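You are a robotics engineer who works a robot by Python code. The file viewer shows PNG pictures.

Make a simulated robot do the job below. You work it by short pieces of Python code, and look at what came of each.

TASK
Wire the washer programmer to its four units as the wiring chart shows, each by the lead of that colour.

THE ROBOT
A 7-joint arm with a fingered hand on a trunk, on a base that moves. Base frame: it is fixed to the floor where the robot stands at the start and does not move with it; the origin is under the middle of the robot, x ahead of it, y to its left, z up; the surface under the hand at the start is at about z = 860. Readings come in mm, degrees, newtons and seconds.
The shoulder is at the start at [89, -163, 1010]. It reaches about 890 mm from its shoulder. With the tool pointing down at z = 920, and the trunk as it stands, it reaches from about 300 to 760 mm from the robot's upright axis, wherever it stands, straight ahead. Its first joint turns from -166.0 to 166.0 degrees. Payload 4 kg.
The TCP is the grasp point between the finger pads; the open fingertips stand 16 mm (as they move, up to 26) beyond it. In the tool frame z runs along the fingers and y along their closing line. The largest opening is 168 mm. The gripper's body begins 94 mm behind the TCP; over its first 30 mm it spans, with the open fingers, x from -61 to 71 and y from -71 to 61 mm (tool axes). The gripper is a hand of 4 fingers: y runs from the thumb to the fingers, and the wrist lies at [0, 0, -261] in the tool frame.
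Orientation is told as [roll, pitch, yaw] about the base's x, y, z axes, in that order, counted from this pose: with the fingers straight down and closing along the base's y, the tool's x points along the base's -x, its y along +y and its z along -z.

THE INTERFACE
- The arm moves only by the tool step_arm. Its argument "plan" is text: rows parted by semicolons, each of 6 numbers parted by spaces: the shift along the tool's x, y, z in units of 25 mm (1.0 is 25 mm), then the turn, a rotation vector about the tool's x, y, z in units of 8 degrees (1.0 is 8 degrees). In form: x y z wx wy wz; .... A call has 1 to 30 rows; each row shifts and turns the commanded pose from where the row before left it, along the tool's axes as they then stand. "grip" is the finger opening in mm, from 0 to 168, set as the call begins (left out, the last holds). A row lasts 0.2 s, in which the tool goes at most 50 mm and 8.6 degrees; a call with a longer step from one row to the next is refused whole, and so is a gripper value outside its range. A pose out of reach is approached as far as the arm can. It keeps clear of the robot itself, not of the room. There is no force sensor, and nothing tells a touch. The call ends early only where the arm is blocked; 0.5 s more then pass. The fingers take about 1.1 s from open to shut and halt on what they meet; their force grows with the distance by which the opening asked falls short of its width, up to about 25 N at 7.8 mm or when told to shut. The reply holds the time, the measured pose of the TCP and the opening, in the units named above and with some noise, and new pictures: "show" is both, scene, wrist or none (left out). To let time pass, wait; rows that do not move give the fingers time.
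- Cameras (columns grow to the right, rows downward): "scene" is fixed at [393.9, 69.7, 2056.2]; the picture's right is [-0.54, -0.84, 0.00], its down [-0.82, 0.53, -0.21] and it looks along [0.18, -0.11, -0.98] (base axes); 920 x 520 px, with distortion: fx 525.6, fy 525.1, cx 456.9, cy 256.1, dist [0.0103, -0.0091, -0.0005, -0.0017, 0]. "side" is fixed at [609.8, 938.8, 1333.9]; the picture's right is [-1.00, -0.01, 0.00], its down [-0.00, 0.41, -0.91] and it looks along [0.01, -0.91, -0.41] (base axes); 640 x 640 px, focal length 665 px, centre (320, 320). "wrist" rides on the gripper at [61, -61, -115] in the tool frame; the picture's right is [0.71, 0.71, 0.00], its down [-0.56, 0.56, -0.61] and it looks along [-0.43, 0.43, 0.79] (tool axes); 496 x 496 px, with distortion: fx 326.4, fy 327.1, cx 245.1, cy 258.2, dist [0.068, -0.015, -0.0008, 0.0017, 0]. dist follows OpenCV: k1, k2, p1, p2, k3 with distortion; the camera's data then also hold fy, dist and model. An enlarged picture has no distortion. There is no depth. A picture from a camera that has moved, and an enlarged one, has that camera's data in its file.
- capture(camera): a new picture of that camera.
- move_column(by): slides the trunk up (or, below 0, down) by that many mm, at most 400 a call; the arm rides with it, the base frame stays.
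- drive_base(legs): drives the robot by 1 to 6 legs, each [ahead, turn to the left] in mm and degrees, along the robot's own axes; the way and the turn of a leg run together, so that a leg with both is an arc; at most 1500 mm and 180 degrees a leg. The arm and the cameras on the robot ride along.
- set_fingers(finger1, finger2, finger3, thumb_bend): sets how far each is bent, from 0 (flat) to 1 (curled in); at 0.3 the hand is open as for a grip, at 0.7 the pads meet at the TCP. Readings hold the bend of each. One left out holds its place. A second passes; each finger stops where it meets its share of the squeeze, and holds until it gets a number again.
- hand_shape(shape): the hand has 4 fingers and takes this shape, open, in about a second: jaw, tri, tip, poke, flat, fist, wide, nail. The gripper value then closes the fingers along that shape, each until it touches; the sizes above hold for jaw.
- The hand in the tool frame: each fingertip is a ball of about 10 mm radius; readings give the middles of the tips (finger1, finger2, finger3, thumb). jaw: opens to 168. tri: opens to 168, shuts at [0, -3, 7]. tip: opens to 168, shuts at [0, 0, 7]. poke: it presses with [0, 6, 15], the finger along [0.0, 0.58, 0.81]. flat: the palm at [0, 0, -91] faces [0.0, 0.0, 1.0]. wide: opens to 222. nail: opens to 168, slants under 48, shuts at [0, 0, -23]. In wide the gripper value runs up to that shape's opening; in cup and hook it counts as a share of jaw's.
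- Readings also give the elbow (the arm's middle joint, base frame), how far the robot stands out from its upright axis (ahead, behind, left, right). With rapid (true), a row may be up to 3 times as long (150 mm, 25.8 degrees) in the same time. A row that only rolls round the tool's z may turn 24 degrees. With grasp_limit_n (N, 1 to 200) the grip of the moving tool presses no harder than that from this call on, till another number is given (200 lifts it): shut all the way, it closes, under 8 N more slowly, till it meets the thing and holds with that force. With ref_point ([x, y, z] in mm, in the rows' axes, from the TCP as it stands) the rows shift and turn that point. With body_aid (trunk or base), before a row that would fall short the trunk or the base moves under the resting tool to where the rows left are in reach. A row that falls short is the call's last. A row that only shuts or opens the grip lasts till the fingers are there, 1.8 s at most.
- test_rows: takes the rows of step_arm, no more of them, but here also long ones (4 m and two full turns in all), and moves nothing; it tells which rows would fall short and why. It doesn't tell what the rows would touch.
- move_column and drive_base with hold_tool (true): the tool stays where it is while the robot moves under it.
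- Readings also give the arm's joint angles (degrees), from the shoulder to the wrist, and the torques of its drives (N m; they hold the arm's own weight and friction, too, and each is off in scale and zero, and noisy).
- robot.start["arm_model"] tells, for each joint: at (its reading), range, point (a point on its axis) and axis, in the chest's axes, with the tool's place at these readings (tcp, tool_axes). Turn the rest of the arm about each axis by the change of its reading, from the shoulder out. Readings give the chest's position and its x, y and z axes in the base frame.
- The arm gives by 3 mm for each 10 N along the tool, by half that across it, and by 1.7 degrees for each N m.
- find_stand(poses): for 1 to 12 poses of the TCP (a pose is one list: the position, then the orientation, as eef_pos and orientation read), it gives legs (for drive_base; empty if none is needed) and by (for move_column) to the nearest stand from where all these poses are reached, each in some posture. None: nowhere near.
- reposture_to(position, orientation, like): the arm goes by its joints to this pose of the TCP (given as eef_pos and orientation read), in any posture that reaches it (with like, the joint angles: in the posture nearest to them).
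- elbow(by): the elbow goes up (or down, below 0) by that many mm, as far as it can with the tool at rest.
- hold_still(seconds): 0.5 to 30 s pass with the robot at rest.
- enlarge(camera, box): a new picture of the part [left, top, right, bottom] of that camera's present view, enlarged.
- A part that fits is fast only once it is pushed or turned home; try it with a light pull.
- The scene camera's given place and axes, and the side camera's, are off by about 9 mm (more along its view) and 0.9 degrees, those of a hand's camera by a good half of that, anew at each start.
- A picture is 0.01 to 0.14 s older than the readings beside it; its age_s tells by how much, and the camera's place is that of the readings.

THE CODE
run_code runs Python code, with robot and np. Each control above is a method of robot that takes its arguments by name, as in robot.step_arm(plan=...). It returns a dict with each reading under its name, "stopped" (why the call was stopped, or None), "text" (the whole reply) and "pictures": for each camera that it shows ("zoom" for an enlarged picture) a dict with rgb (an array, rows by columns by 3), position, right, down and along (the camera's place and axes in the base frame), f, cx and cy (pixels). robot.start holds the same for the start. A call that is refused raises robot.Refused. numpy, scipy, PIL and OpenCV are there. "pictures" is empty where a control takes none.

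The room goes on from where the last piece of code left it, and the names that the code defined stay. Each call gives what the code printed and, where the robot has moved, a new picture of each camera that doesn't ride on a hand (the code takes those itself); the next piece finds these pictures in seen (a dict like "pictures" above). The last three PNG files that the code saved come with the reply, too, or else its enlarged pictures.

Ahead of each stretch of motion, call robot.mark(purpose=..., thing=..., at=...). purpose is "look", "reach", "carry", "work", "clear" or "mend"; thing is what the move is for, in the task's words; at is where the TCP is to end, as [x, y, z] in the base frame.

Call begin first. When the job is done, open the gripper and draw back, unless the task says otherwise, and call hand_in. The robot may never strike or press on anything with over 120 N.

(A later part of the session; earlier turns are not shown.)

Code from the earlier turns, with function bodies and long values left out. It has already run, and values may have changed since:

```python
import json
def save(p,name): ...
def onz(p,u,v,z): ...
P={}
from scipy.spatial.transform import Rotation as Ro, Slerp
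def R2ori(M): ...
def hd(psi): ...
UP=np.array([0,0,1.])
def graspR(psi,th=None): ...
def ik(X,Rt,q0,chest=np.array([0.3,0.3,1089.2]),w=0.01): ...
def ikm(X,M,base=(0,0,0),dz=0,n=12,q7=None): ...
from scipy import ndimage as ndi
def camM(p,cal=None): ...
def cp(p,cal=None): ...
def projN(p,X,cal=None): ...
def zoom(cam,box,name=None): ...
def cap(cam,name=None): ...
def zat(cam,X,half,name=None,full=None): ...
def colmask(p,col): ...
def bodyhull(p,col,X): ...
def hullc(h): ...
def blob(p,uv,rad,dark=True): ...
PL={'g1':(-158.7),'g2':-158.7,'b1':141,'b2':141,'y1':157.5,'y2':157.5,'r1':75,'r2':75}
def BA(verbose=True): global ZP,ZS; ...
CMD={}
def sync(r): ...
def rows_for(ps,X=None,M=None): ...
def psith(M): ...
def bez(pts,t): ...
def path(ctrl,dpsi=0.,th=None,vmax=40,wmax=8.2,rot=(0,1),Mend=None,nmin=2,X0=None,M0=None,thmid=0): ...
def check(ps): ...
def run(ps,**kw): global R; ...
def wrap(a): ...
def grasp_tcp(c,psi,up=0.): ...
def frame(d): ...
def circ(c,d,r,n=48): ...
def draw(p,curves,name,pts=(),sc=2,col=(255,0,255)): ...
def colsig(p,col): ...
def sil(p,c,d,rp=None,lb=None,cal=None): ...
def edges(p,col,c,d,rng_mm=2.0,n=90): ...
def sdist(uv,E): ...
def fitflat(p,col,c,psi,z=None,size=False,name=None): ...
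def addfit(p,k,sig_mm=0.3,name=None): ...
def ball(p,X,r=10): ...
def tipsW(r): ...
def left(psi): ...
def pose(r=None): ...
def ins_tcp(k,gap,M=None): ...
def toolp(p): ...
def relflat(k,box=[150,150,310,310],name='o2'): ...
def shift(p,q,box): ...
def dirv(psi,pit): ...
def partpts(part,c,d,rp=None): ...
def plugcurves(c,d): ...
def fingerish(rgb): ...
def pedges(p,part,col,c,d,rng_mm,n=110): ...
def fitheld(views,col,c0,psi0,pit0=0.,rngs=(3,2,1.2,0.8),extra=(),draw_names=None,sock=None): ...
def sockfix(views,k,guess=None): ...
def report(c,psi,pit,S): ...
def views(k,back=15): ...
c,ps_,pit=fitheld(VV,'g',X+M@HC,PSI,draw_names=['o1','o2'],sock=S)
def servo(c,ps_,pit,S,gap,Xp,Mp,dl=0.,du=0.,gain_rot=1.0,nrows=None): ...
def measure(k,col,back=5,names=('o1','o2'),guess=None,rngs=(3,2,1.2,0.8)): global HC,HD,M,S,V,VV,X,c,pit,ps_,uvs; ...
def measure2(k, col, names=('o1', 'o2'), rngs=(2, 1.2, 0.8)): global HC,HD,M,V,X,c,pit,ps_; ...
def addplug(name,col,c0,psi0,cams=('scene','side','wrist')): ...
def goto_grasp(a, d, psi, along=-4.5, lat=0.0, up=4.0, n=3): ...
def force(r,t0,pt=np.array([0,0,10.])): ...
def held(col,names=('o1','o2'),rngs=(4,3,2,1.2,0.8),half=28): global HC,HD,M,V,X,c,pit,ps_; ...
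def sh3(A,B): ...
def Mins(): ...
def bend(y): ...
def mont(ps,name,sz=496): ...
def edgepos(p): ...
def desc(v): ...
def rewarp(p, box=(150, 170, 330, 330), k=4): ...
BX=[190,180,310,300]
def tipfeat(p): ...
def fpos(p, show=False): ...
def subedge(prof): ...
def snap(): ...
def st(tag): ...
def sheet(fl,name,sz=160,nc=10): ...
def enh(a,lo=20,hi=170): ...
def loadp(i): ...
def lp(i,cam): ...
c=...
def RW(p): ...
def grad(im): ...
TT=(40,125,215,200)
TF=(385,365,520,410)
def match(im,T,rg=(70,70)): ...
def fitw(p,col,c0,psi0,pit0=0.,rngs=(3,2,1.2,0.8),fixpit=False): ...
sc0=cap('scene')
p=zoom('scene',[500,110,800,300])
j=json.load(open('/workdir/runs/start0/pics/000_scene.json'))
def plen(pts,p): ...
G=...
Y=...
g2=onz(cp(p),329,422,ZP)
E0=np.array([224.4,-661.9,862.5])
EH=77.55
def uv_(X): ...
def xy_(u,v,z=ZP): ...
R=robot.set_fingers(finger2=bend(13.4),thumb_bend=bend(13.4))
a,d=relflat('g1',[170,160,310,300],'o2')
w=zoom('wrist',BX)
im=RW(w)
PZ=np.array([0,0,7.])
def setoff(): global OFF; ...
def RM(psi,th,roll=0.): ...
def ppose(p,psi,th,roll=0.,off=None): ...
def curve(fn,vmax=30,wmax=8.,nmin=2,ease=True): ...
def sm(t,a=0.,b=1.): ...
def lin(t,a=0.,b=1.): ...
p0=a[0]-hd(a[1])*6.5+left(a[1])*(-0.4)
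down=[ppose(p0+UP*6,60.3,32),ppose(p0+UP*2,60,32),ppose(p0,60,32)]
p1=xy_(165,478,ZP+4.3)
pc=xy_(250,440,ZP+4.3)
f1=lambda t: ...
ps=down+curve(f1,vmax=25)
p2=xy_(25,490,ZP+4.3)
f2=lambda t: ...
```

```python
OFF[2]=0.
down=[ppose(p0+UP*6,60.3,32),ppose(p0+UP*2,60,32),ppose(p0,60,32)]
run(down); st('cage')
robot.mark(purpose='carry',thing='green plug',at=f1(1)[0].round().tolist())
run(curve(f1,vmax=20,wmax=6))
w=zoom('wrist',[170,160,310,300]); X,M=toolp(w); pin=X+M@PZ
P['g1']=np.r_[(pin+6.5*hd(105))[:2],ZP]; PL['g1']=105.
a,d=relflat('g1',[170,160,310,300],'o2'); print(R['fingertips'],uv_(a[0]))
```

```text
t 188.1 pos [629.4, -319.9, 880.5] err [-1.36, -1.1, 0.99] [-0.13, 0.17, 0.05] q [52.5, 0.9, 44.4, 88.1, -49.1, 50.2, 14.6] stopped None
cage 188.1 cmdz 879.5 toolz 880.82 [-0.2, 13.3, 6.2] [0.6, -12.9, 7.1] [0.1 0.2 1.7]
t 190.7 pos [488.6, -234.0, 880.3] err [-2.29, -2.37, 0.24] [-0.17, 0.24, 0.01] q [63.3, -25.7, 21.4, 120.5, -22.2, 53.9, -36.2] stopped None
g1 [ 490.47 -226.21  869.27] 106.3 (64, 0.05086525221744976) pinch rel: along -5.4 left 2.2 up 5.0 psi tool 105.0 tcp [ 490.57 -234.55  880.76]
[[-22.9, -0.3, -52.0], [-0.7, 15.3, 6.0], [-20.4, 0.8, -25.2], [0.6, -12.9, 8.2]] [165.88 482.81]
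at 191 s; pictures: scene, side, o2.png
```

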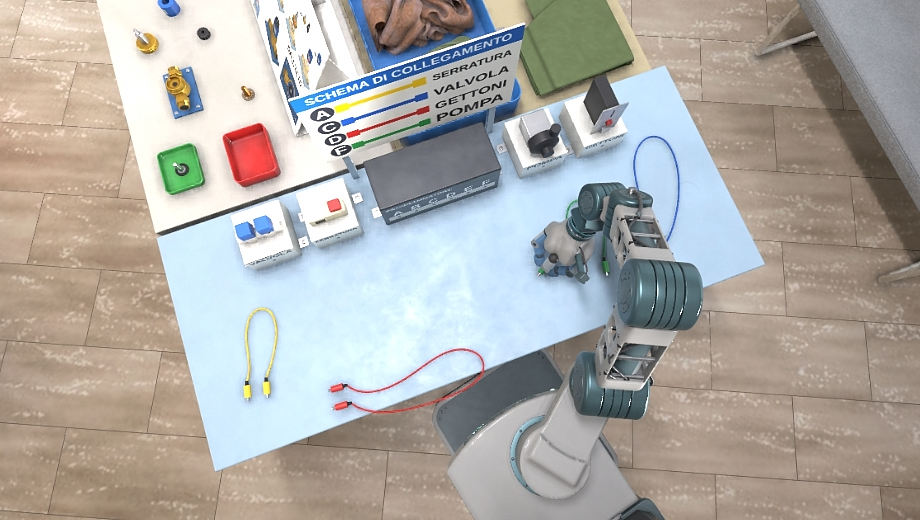

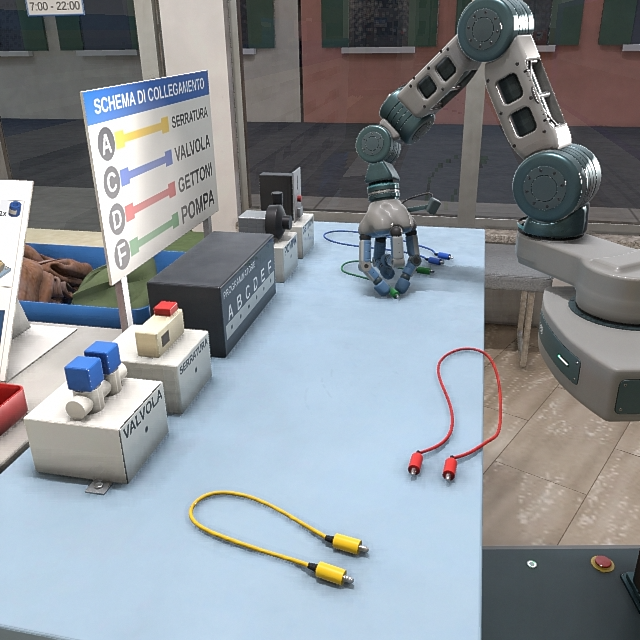

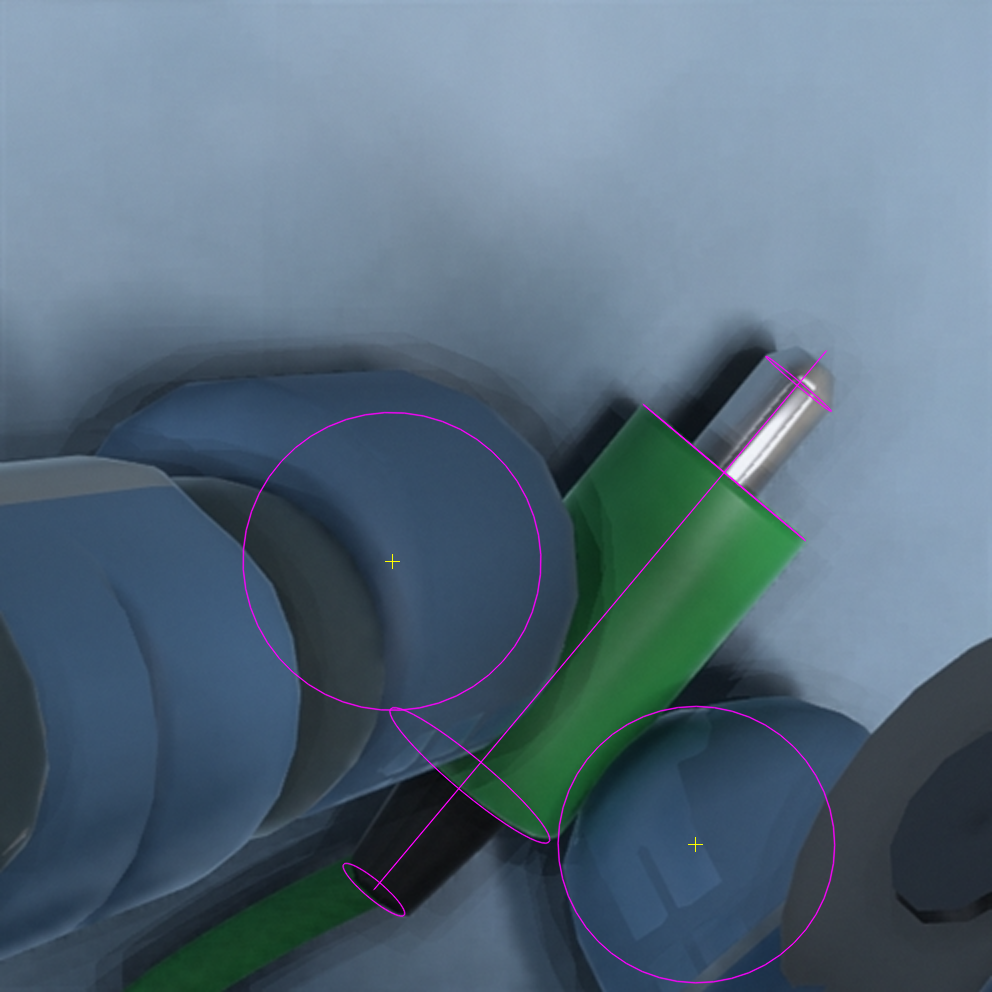

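```python
w=cap('wrist'); save(w,'t1.png'); print(setoff())
X,M=toolp(w); pin=X+M@PZ
for v_,ps_e in [(490,95),(450,95),(520,95),(490,110)]:
    pe=xy_(2,v_,ZP+4.3)
    ff=lambda t: ppose(pin+(pe-pin)*t,105+(ps_e-105)*t,22+7*t)
    ps=curve(ff,vmax=25)+[ppose(pe-UP*2,ps_e,29,-7),ppose(pe-UP*4,ps_e,29,-14),ppose(pe-UP*4.5,ps_e,29,-20)]
    print(v_,ps_e,check(ps)[:400])
    o=ikm(*ps[-1],base=(100,1,0)); print([(round(m),q.round().tolist()) for m,q in o[:2]])
```

```text
[ 0.31  2.92 -0.69]
490 95 every row is in reach
fingertips at the last pose, as now bent (base frame): [[321.0, -231.0, 907.0], [348.0, -180.0, 875.0], [328.0, -215.0, 885.0], [321.0, -182.0, 865.0]]
[(16, [-16.0, 119.0, 32.0, 111.0, -22.0, 69.0, -95.0]), (9, [-24.0, 126.0, 36.0, 104.0, -27.0, 71.0, -89.0])]
450 95 every row is in reach
fingertips at the last pose, as now bent (base frame): [[313.0, -270.0, 907.0], [339.0, -219.0, 875.0], [319.0, -254.0, 885.0], [313.0, -221.0, 865.0]]
[(22, [16.0, 89.0, 24.0, 125.0, -15.0, 64.0, -104.0]), (18, [127.0, -69.0, 24.0, 129.0, -39.0, 39.0, -47.0])]
520 95 every row is in reach
fingertips at the last pose, as now bent (base frame): [[328.0, -201.0, 907.0], [354.0, -150.0, 875.0], [334.0, -186.0, 885.0], [328.0, -152.0, 865.0]]
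[(18, [-2.0, 106.0, 22.0, 129.0, -15.0, 62.0, -103.0]), (16, [-16.0, 119.0, 28.0, 119.0, -20.0, 66.0, -97.0])]
490 110 every row is in reach
fingertips at the last pose, as now bent (base frame): [[334.0, -231.0, 907.0], [347.0, -175.0, 875.0], [337.0, -215.0, 885.0], [322.0, -184.0, 865.0]]
[(26, [133.0, -84.0, 29.0, 121.0, -40.0, 45.0, -48.0]), (17, [11.0, 85.0, 21.0, 130.0, -7.0, 64.0, -116.0])]
at 191 s; pictures: scene, side, t1.png
```

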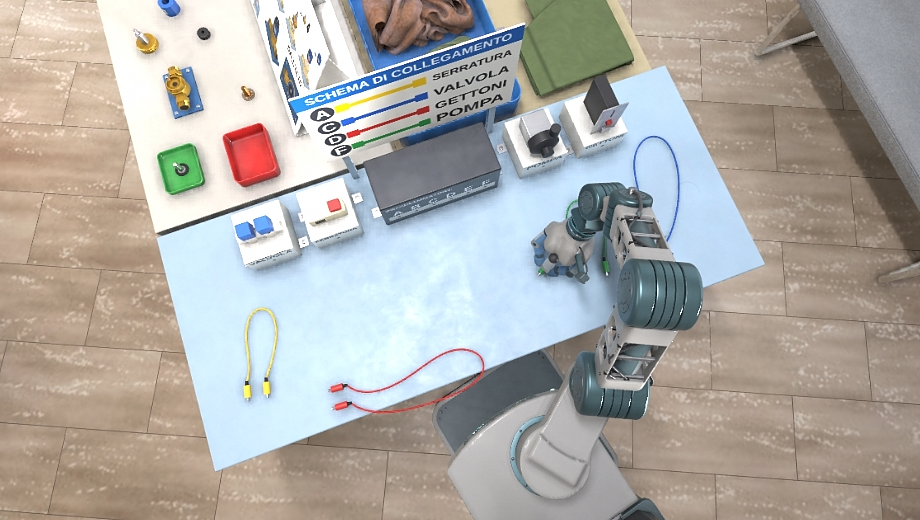

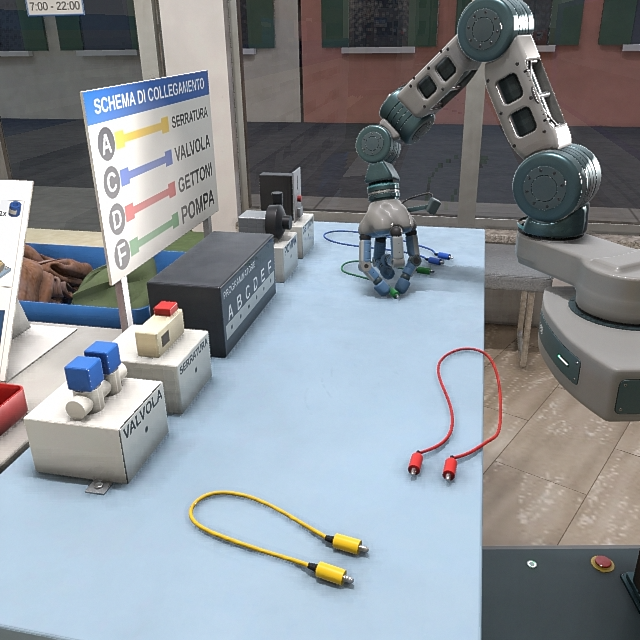

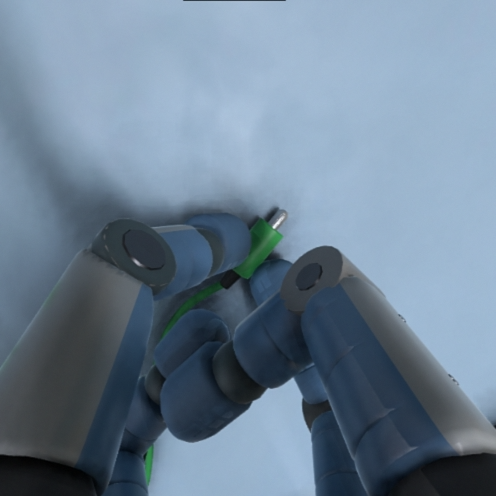

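```python
pin=CMD['X']+CMD['M']@PZ-OFF
pe=xy_(22,462,pin[2]-0.3)
ff=lambda t: ppose(pin+(pe-pin)*t,105+(98-105)*t,22+7*t)
robot.mark(purpose='carry',thing='green plug',at=ff(1)[0].round().tolist())
run(curve(ff,vmax=17))
w=cap('wrist'); X,M=toolp(w); pin=X+M@PZ; save(w,'t1.png')
P['g1']=np.r_[(pin+5.4*hd(98))[:2],ZP]; PL['g1']=98.
a,d=relflat('g1',[170,160,310,300],'o2'); print(R['fingertips'],uv_(a[0]))
```

```text
t 193.4 pos [344.3, -214.2, 880.7] err [-1.97, 1.74, 1.3] [-0.11, 0.07, -0.05] q [78.7, -25.7, 10.4, 142.1, -21.9, 51.3, -46.6] stopped None
g1 [ 345.45 -215.03  869.27] 113.8 (62, 0.11491391859927008) pinch rel: along 1.0 left -1.4 up 5.7 psi tool 98.0 tcp [ 346.79 -216.92  881.15]
[[-22.9, -0.3, -52.0], [-0.7, 15.3, 6.0], [-20.4, 0.8, -25.2], [0.7, -13.2, 6.4]] [ 21.86 462.46]
at 194 s; pictures: scene, side, t1.png, o2.png
```

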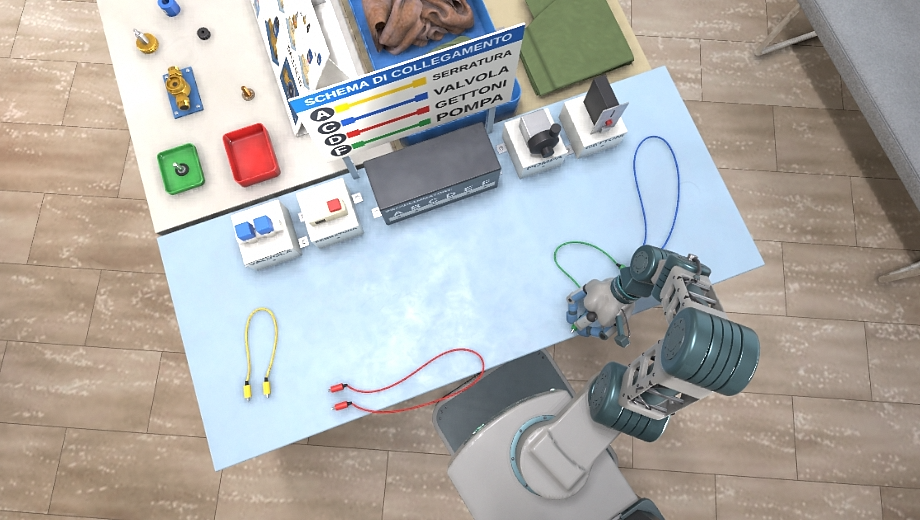

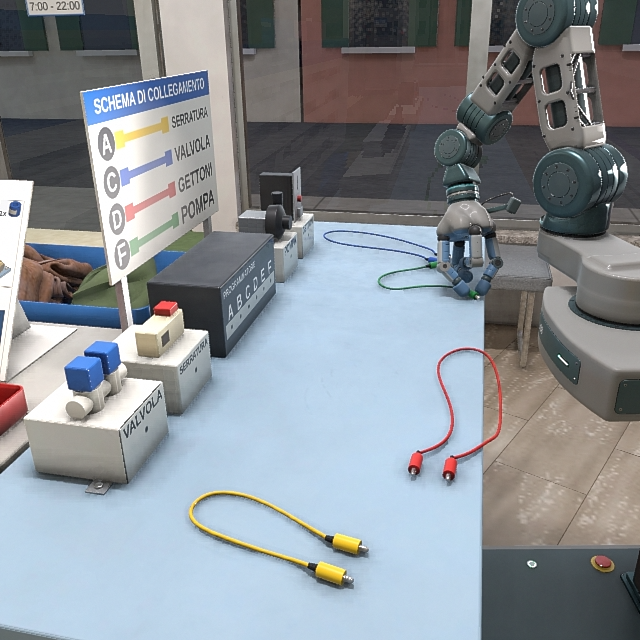

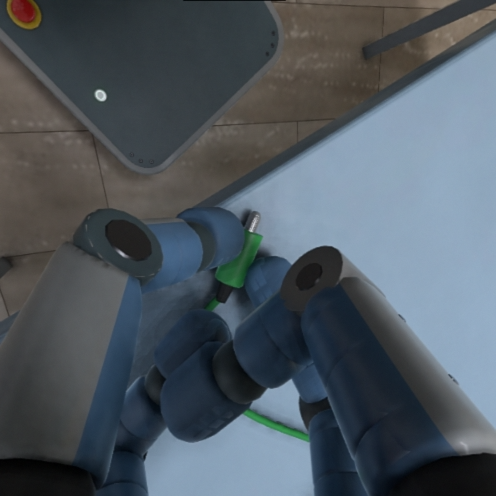

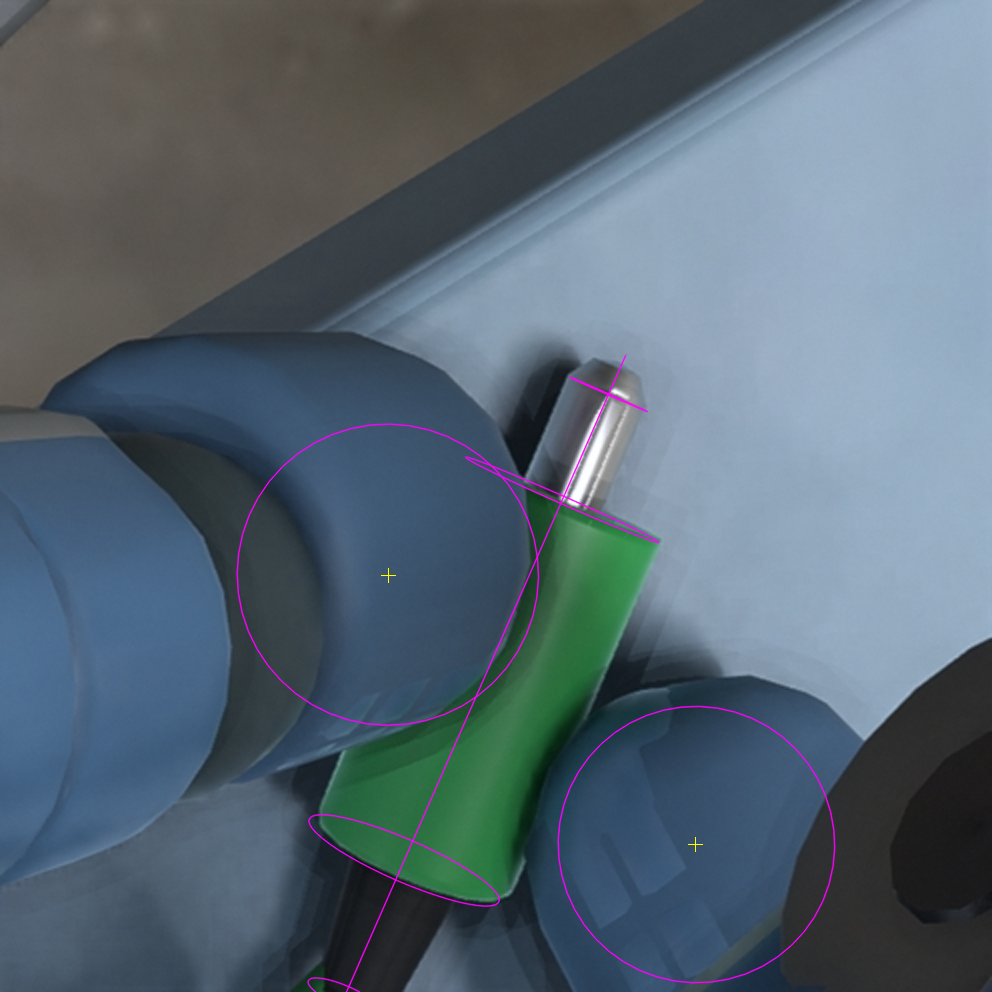

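```python
wz=zoom('wrist',[200,110,340,250]); X,M=toolp(wz); o=camM(wz)[1]; print('cam u,v,z',uv_(o),o[2]-862.5,'pin',uv_(X+M@PZ),(X+M@PZ)[2]-862.5)
g=wz['rgb'].astype(float).mean(2)
us=np.arange(-16,12.1,.5)
for v_ in (490,505,520):
    uvp=projN(wz,np.array([xy_(u,v_,862.5) for u in us])); pr=ndi.map_coordinates(g,[uvp[:,1],uvp[:,0]],order=1)
    print(v_,' '.join('%.1f:%d'%(u,p) for u,p in zip(us,pr)))
s=zat('side',X,22); draw(s,[np.array([xy_(0,400,862.5),xy_(0,700,862.5)])]+plugcurves(a[0],hd(a[1])),'t2')
draw(wz,[np.array([xy_(0,440,862.5),xy_(0,560,862.5)])],'t1')
```

```text
cam u,v,z [-36.28 442.52] 143.68126622482612 pin [ 22.39 464.07] 12.520033373962406
490 -16.0:78 -15.5:77 -15.0:75 -14.5:74 -14.0:73 -13.5:73 -13.0:73 -12.5:74 -12.0:72 -11.5:71 -11.0:69 -10.5:68 -10.0:67 -9.5:66 -9.0:67 -8.5:67 -8.0:68 -7.5:69 -7.0:71 -6.5:58 -6.0:58 -5.5:58 -5.0:58 -4.5:59 -4.0:58 -3.5:57 -3.0:58 -2.5:57 -2.0:73 -1.5:104 -1.0:112 -0.5:128 0.0:145 0.5:138 1.0:148 1.5:158 2.0:163 2.5:162 3.0:162 3.5:161 4.0:162 4.5:161 5.0:161 5.5:160 6.0:160 6.5:163 7.0:161 7.5:161 8.0:162 8.5:162 9.0:162 9.5:161 10.0:161 10.5:161 11.0:161 11.5:162 12.0:162
505 -16.0:95 -15.5:88 -15.0:81 -14.5:81 -14.0:83 -13.5:83 -13.0:83 -12.5:81 -12.0:82 -11.5:81 -11.0:81 -10.5:80 -10.0:80 -9.5:80 -9.0:82 -8.5:83 -8.0:80 -7.5:77 -7.0:75 -6.5:61 -6.0:61 -5.5:59 -5.0:59 -4.5:58 -4.0:58 -3.5:58 -3.0:57 -2.5:58 -2.0:72 -1.5:111 -1.0:112 -0.5:131 0.0:146 0.5:141 1.0:153 1.5:163 2.0:165 2.5:167 3.0:166 3.5:167 4.0:167 4.5:167 5.0:167 5.5:167 6.0:167 6.5:168 7.0:168 7.5:168 8.0:167 8.5:167 9.0:167 9.5:167 10.0:167 10.5:168 11.0:167 11.5:167 12.0:166
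520 -16.0:74 -15.5:74 -15.0:75 -14.5:77 -14.0:45 -13.5:77 -13.0:85 -12.5:88 -12.0:86 -11.5:87 -11.0:85 -10.5:84 -10.0:85 -9.5:82 -9.0:80 -8.5:80 -8.0:80 -7.5:82 -7.0:82 -6.5:61 -6.0:62 -5.5:61 -5.0:60 -4.5:60 -4.0:56 -3.5:56 -3.0:56 -2.5:57 -2.0:72 -1.5:113 -1.0:110 -0.5:132 0.0:148 0.5:142 1.0:152 1.5:164 2.0:168 2.5:169 3.0:169 3.5:168 4.0:168 4.5:169 5.0:169 5.5:169 6.0:168 6.5:168 7.0:168 7.5:168 8.0:168 8.5:168 9.0:168 9.5:167 10.0:167 10.5:167 11.0:168 11.5:167 12.0:167
at 194 s; pictures: t2.png, t1.png
```

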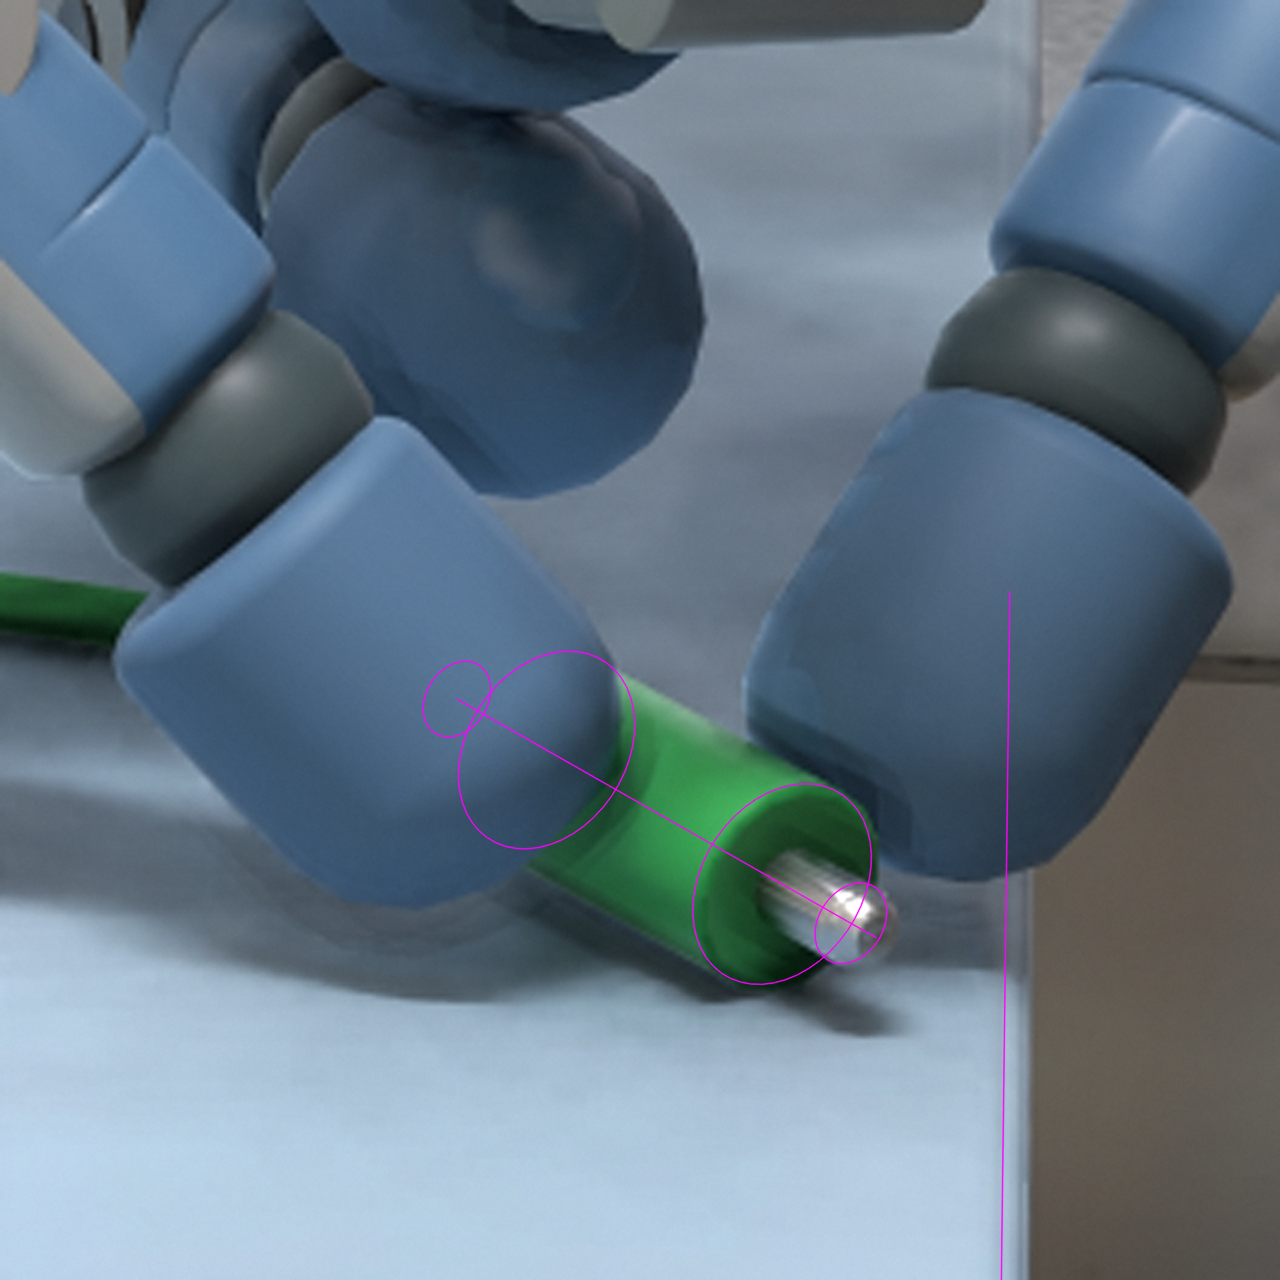

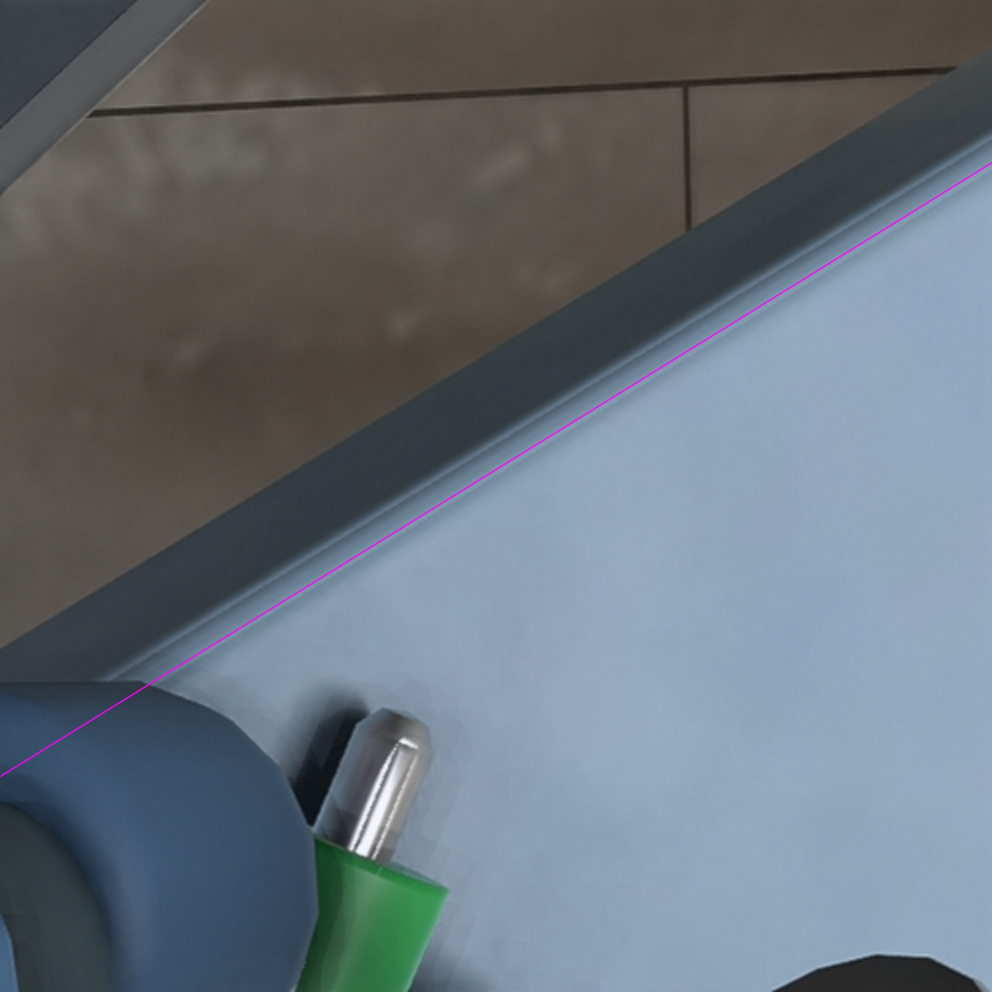

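```python
E0=E0-hd(EH-90)*1.2
setoff(); print(OFF); OFF[2]=-0.3
pin=X+M@PZ; ZTb=862.5
pb=a[0]-hd(a[1])*5.5+left(a[1])*(-0.5); pb[2]=ZP+3.7; u0,v0=uv_(pb); print(u0,v0)
ps=[ppose((pin+pb)/2+UP*2.5,99,29),ppose(pb+UP*2.5,99,29),ppose(pb,98,29),ppose(pb,97,29)]
ps+=[ppose(xy_(u,v0,ZTb+z),h,29,-ro) for u,z,h,ro in [(20,10.4,96,0),(13,10.4,95,0),(8,9.7,95,3),(5,8.4,95,8)]]
print(check(ps)[:200])
robot.mark(purpose='carry',thing='green plug',at=ps[-1][0].round().tolist())
run(ps)
def edgelook(k,col,g=5.5,names=('o1','o2')):
    global X,M,w,s,c,ps_,pit
    w=zoom('wrist',[170,160,310,300]); X,M=toolp(w); pin=X+M@PZ; s=zat('side',pin,20)
    P[k]=np.r_[(pin+g*hd(psith(M)[0]))[:2],ZP]; a=fitflat(w,col,P[k],PL[k]); PL[k]=a[1]; P[k]=a[0]
    d=pin-a[0]; dv=hd(a[1]); al=d@dv; ax=a[0]+al*dv; nz=np.cross(dv,M[:,1]); nz/=np.linalg.norm(nz); nz*=np.sign(nz[2])
    print('plug',a[0][:2],'psi %.1f'%a[1],a[3:],'along %.1f'%al,'axis at pinch u %.1f'%uv_(ax)[0],'pinch u %.1f z %.1f'%(uv_(pin)[0],pin[2]-ZTb),'depth %.1f'%((pin-ax)@nz),'y %.1f'%((ax-pin)@M[:,1]),R['fingertips'][1],R['fingertips'][3])
    tw=[X+M@np.array(t) for t in R['fingertips']]
    draw(w,plugcurves(a[0],dv),names[0],pts=tw[1::2],sc=1); draw(s,[],names[1],sc=1); return a
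PL['g1']=98.; a=edgelook('g1','g')
```

```text
[-0.53  0.98 -1.75]
26.71758772485061 458.31397874857095
every row is in reach
fingertips at the last pose, as now bent (base frame): [[323.0, -263.0, 911.0], [337.0, -214.0, 874.0], [325.0, -248.0, 889.0], [310.0, -216.0, 870.0]]
t 195.7 pos [323.7, -217.8, 876.9] err [-2.14, -0.14, 0.24] [-0.14, 0.27, 0.05] q [94.1, -36.5, 11.0, 143.9, -27.5, 44.9, -48.3] stopped None
numpy/_core/fromnumeric.py:3860: RuntimeWarning: Mean of empty slice.
  return _methods._mean(a, axis=axis, dtype=dtype,
numpy/_core/_methods.py:144: RuntimeWarning: invalid value encountered in scalar divide
  ret = ret.dtype.type(ret / rcount)
plug [ 326.22 -209.88] psi 98.0 (0, nan) along -5.5 axis at pinch u 5.1 pinch u 4.8 z 10.1 depth 3.3 y -0.2 [-0.2, 19.2, 8.0] [0.1, -3.0, 2.2]
at 196 s; pictures: scene, side, o1.png, o2.png
```

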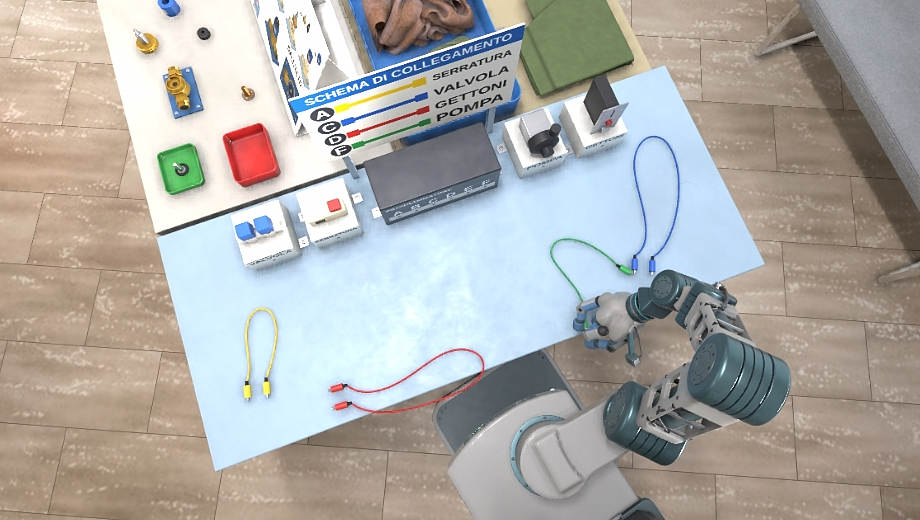

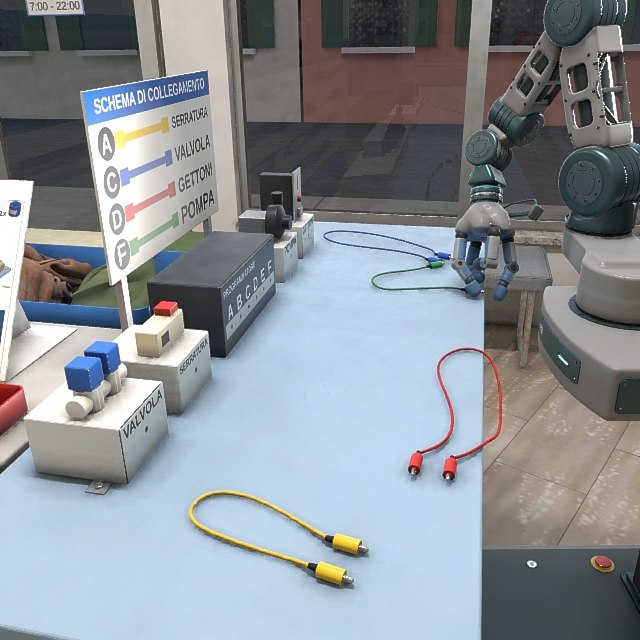

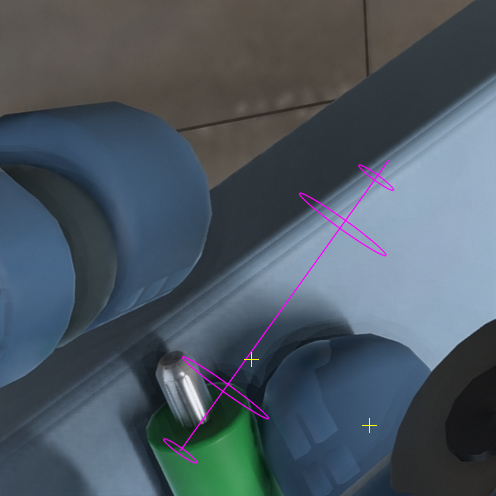

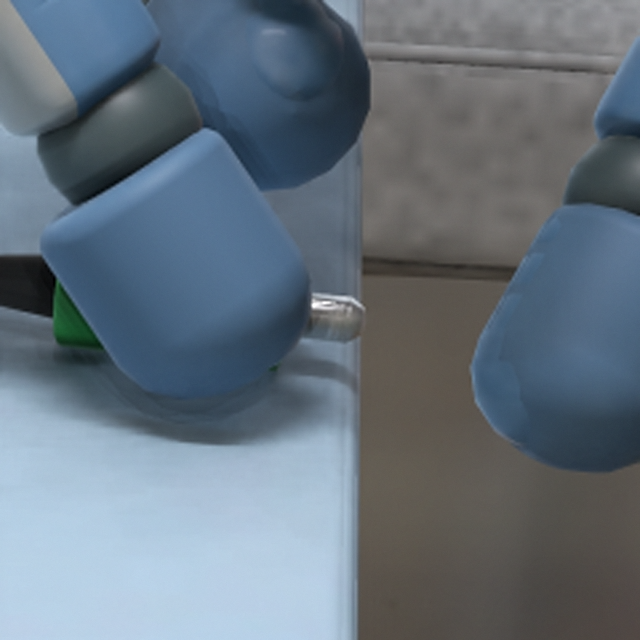

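```python
R=robot.hold_still(seconds=0.5); print(R['text'])
w=cap('wrist'); save(w,'t1.png'); X,M=toolp(w); s=zat('side',X,45); save(s,'t2.png')
```

```text
clock: 196.7
eef_pos: [323.4, -217.8, 876.7]
orientation: [8.8, 28.6, -80.8]
finger_gap: 49.8
shape: fingers
bend: [1.0, 0.68, 0.72, 0.68]
fingertips: [[-22.9, -0.3, -52.0], [-0.2, 12.7, 7.0], [-20.4, 0.8, -25.2], [-0.6, -14.5, 7.9]]
joint angles: [94.1, -36.5, 11.1, 143.9, -27.5, 44.9, -48.3]
joint torques: [-0.01, 0.18, -6.96, -2.49, -1.23, 0.7, 0.07]
elbow: [195.1, -238.8, 1340.5]
trunk travel left (down, up): [-574.0, 16.0]
robot x, y, heading: [99.7, 1.3, 0.0]
stands out: [285.0, 255.0, 267.0, 410.0]
chest position: [100.5, 0.4, 1088.8]
chest axes: [[1.0, 0.0014, 0.0], [-0.0014, 1.0, 0.0001], [0.0, -0.0001, 1.0]]
at 197 s; pictures: scene, side, t1.png, t2.png
```

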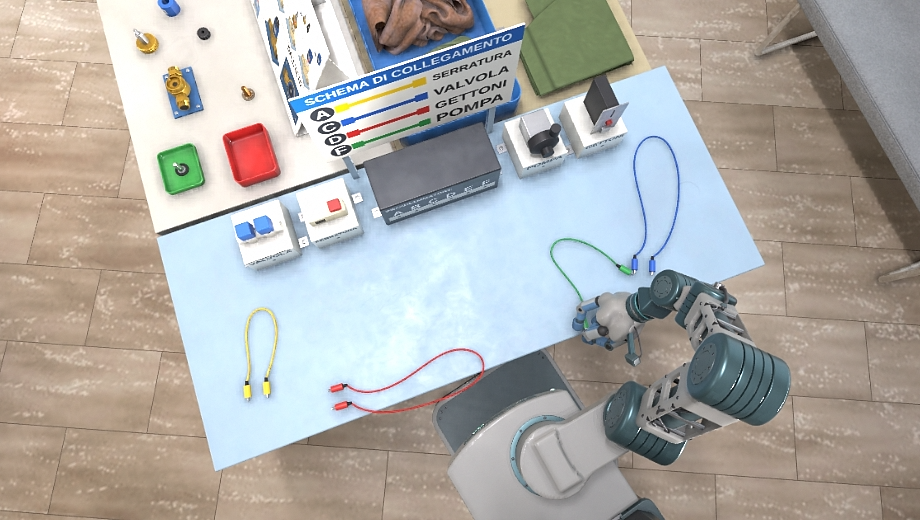

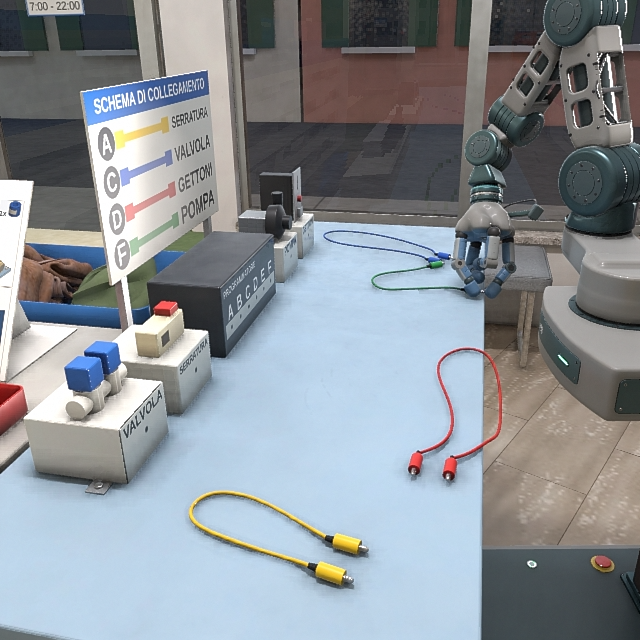

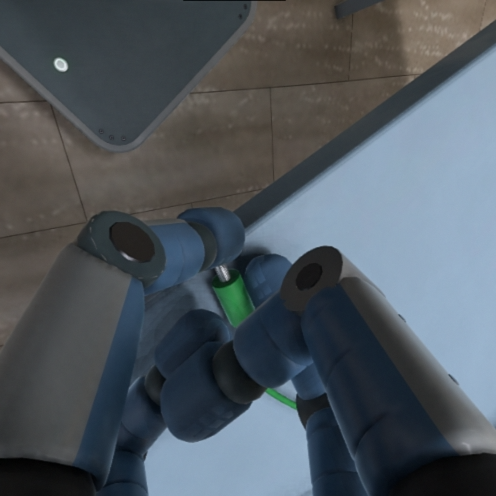

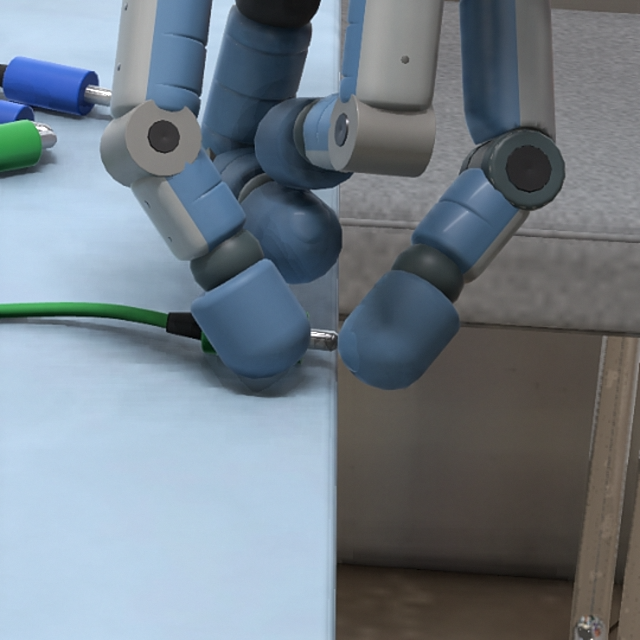

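```python
wz=zoom('wrist',[180,230,300,350]); q=cp(wz)
save(wz,'t1.png')
f=cp(w); A=onz(f,223,268,ZP); B=onz(f,243,320,ZP); print(A,B,uv_(A),uv_(B)); dv=(A-B)/np.linalg.norm(A-B); h=np.degrees(np.arctan2(dv[1],dv[0])); print(h)
a=fitflat(wz,'g',A-dv*21,h,name='t1'); print(a,uv_(a[0]))
```

```text
[ 323.22 -225.05  869.27] [ 351.88 -237.61  869.27] [  3.51 447.88] [ 34.21 441.79]
156.3377114301607
(array([ 339.47, -232.13,  869.27]), np.float64(159.64482261072845), array([ 6.75, 25.6 ]), 64, 0.09320831577937261) [ 20.91 444.47]
at 197 s; pictures: t1.png
```

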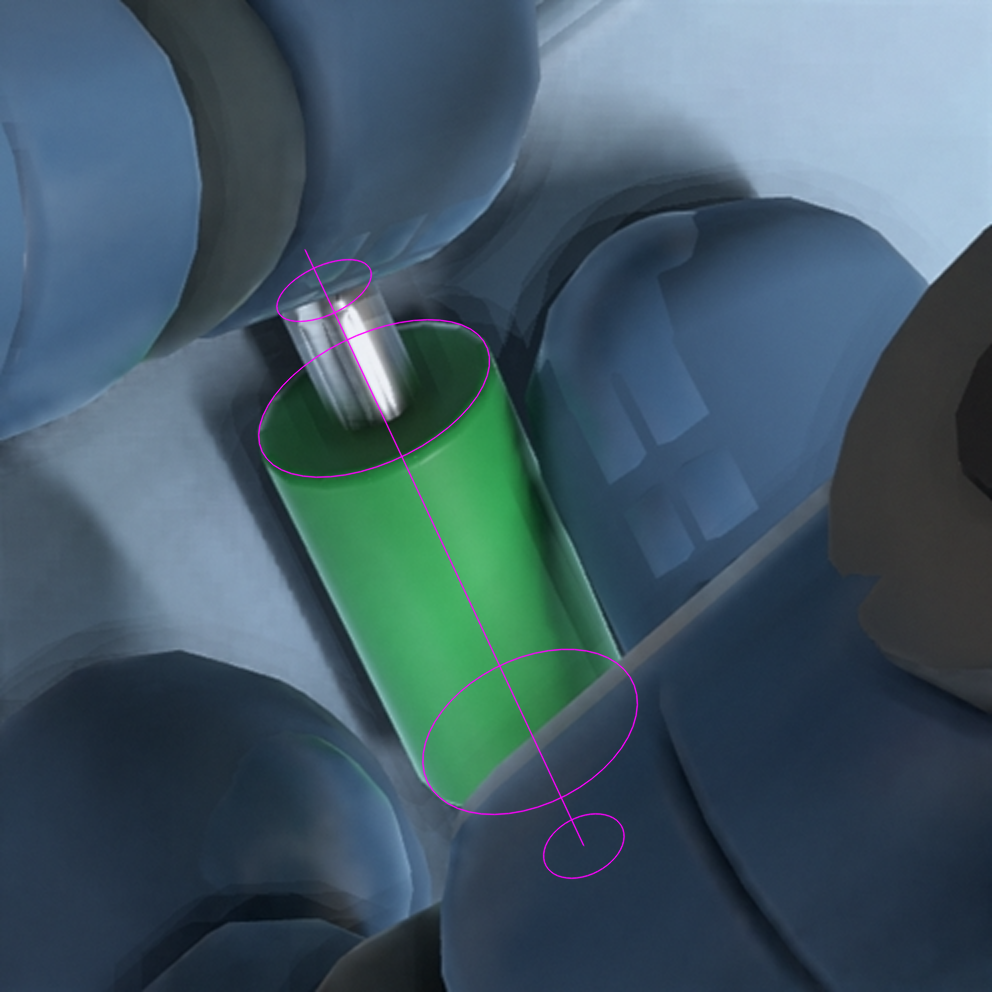

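```python
P['g1']=a[0]; PL['g1']=a[1]
OFF=np.array([0.5,1.,-0.3]); pin=CMD['X']+CMD['M']@PZ-OFF
pf=a[0]-hd(160)*25+UP*13
ff=lambda t: ppose(bez([pin,pin+UP*32,pf+UP*16,pf],t),95+65*sm(t,0.1,1),29-2*t,-8*(1-lin(t,0.1,0.7)))
ps=curve(ff,vmax=20); print(len(ps),check(ps)[:150])
robot.mark(purpose='mend',thing='green plug',at=ps[-1][0].round().tolist())
run(ps,grasp_limit_n=8)
R=robot.set_fingers(finger2=bend(10.8),thumb_bend=bend(10.8)); print(R['fingertips'])
a,d=relflat('g1',[200,120,340,260],'o2'); print(uv_(a[0]),setoff())
```

```text
10 every row is in reach
fingertips at the last pose, as now bent (base frame): [[406.0, -256.0, 924.0], [366.0, -228.0, 882.0], [393.0, -251.0, 901.0], 
t 199.0 pos [364.2, -241.2, 888.5] err [-2.25, -0.43, 0.29] [-0.17, 0.06, -0.11] q [84.3, -63.2, 18.7, 123.8, 1.2, 64.6, -91.7] stopped None
[[-22.9, -0.3, -52.0], [0.1, 12.4, 6.9], [-20.4, 0.8, -25.2], [0.5, -12.3, 7.0]]
g1 [ 340.56 -232.55  869.27] 159.0 (86, 0.046245961041527825) pinch rel: along -24.1 left -0.5 up 14.6 psi tool 159.7 tcp [ 366.22 -241.81  890.11]
[ 22.06 444.3 ] [ 0.23  1.04 -1.9 ]
at 200 s; pictures: scene, side, o2.png
```

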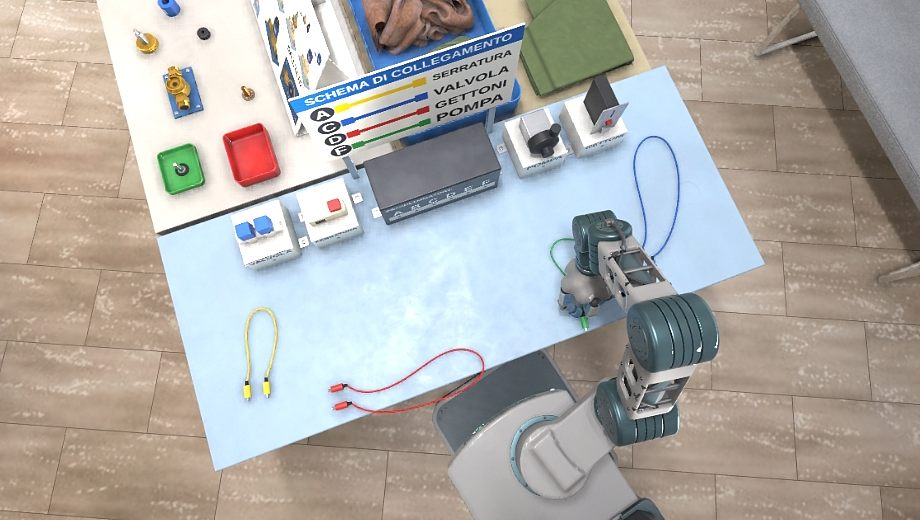

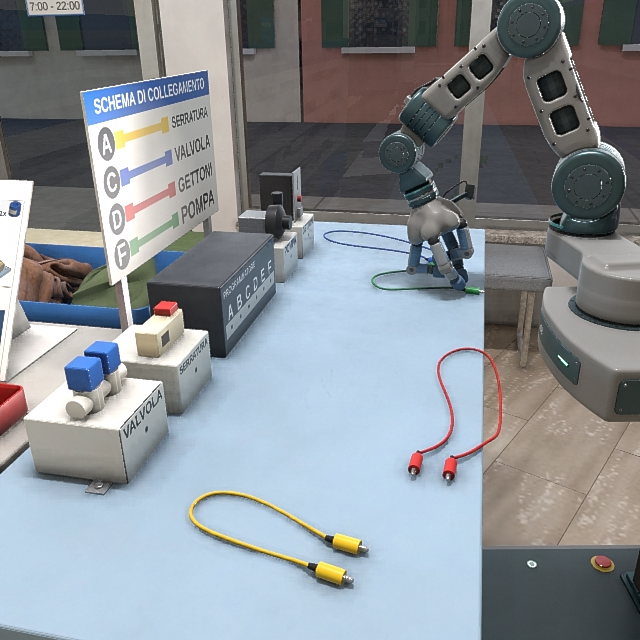

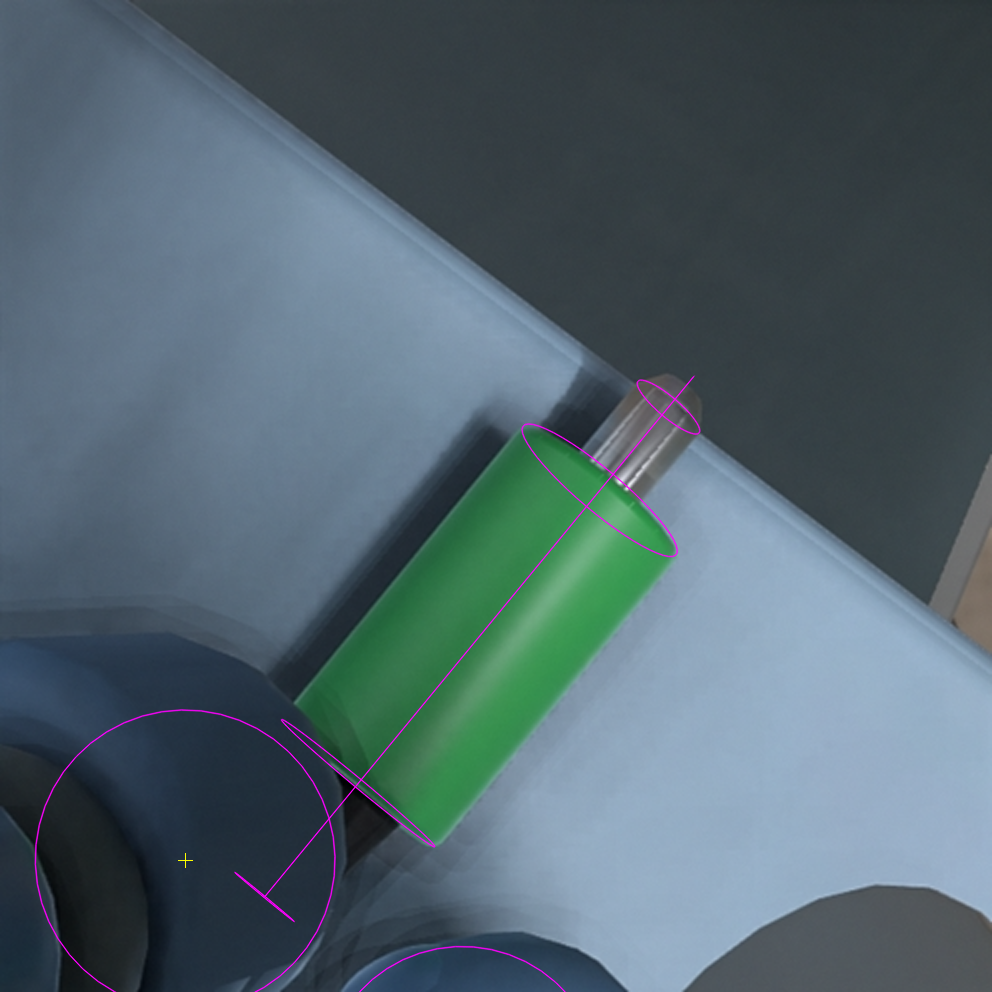

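```python
X0=CMD['X'].copy(); M0=CMD['M']; dn=hd(160)
ps=[(X0-UP*6+left(160)*(-0.3),M0),(X0-UP*9.3+left(160)*(-0.3),M0)]+[(X0-UP*9.3+left(160)*(-0.3)+dn*t,M0) for t in (3,11,19,27,32)]
robot.mark(purpose='carry',thing='green plug',at=ps[-1][0].round().tolist())
run(ps)
def look3(k,col,c0,psi0,pit0=0.,box=[190,130,330,270],half=24,rngs=(4,3,2,1.2,.8)):
    global X,M,w,s,c,ps_,pit,pin
    w=zoom('wrist',box); X,M=toolp(w); pin=X+M@PZ; s=zat('side',c0,half)
    c,ps_,pit=fitheld([w,s],col,c0,psi0,pit0,draw_names=('o1','o2'),rngs=rngs); dv=dirv(ps_,pit); d=pin-c; al=d@dv; pr=d-al*dv
    print('c',c,'uv',uv_(c),'psi %.1f pit %.1f'%(ps_,pit),'pinch along %.1f left %.1f up %.1f'%(al,pr@left(ps_),pr@np.cross(dv,left(ps_))),'pinch uv',uv_(pin),'z %.1f'%(pin[2]-ZTb),R['fingertips'][1],R['fingertips'][3])
X,M=toolp(cap('wrist')); c0=X+M@PZ+dn*20; c0[2]=ZP
look3('g1','g',c0,160.)
```

```text
t 201.6 pos [334.5, -230.0, 880.0] err [-1.98, -0.46, 1.09] [-0.25, 0.09, -0.16] q [86.4, -65.8, 15.8, 130.8, 0.7, 60.4, -90.8] stopped None
edges [('wrist', 'body', 94), ('wrist', 'boot', 20), ('side', 'body', 82), ('side', 'boot', 0)] med res 0.095 rp 6.74
c [ 315.38 -223.4   869.05] uv [ -4.49 447.81] psi 164.2 pit -3.7 pinch along -18.9 left 0.7 up 5.7 pinch uv [ 13.88 445.99] z 13.5 [0.1, 12.4, 6.9] [0.5, -12.3, 7.0]
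at 202 s; pictures: scene, side, o1.png, o2.png
```

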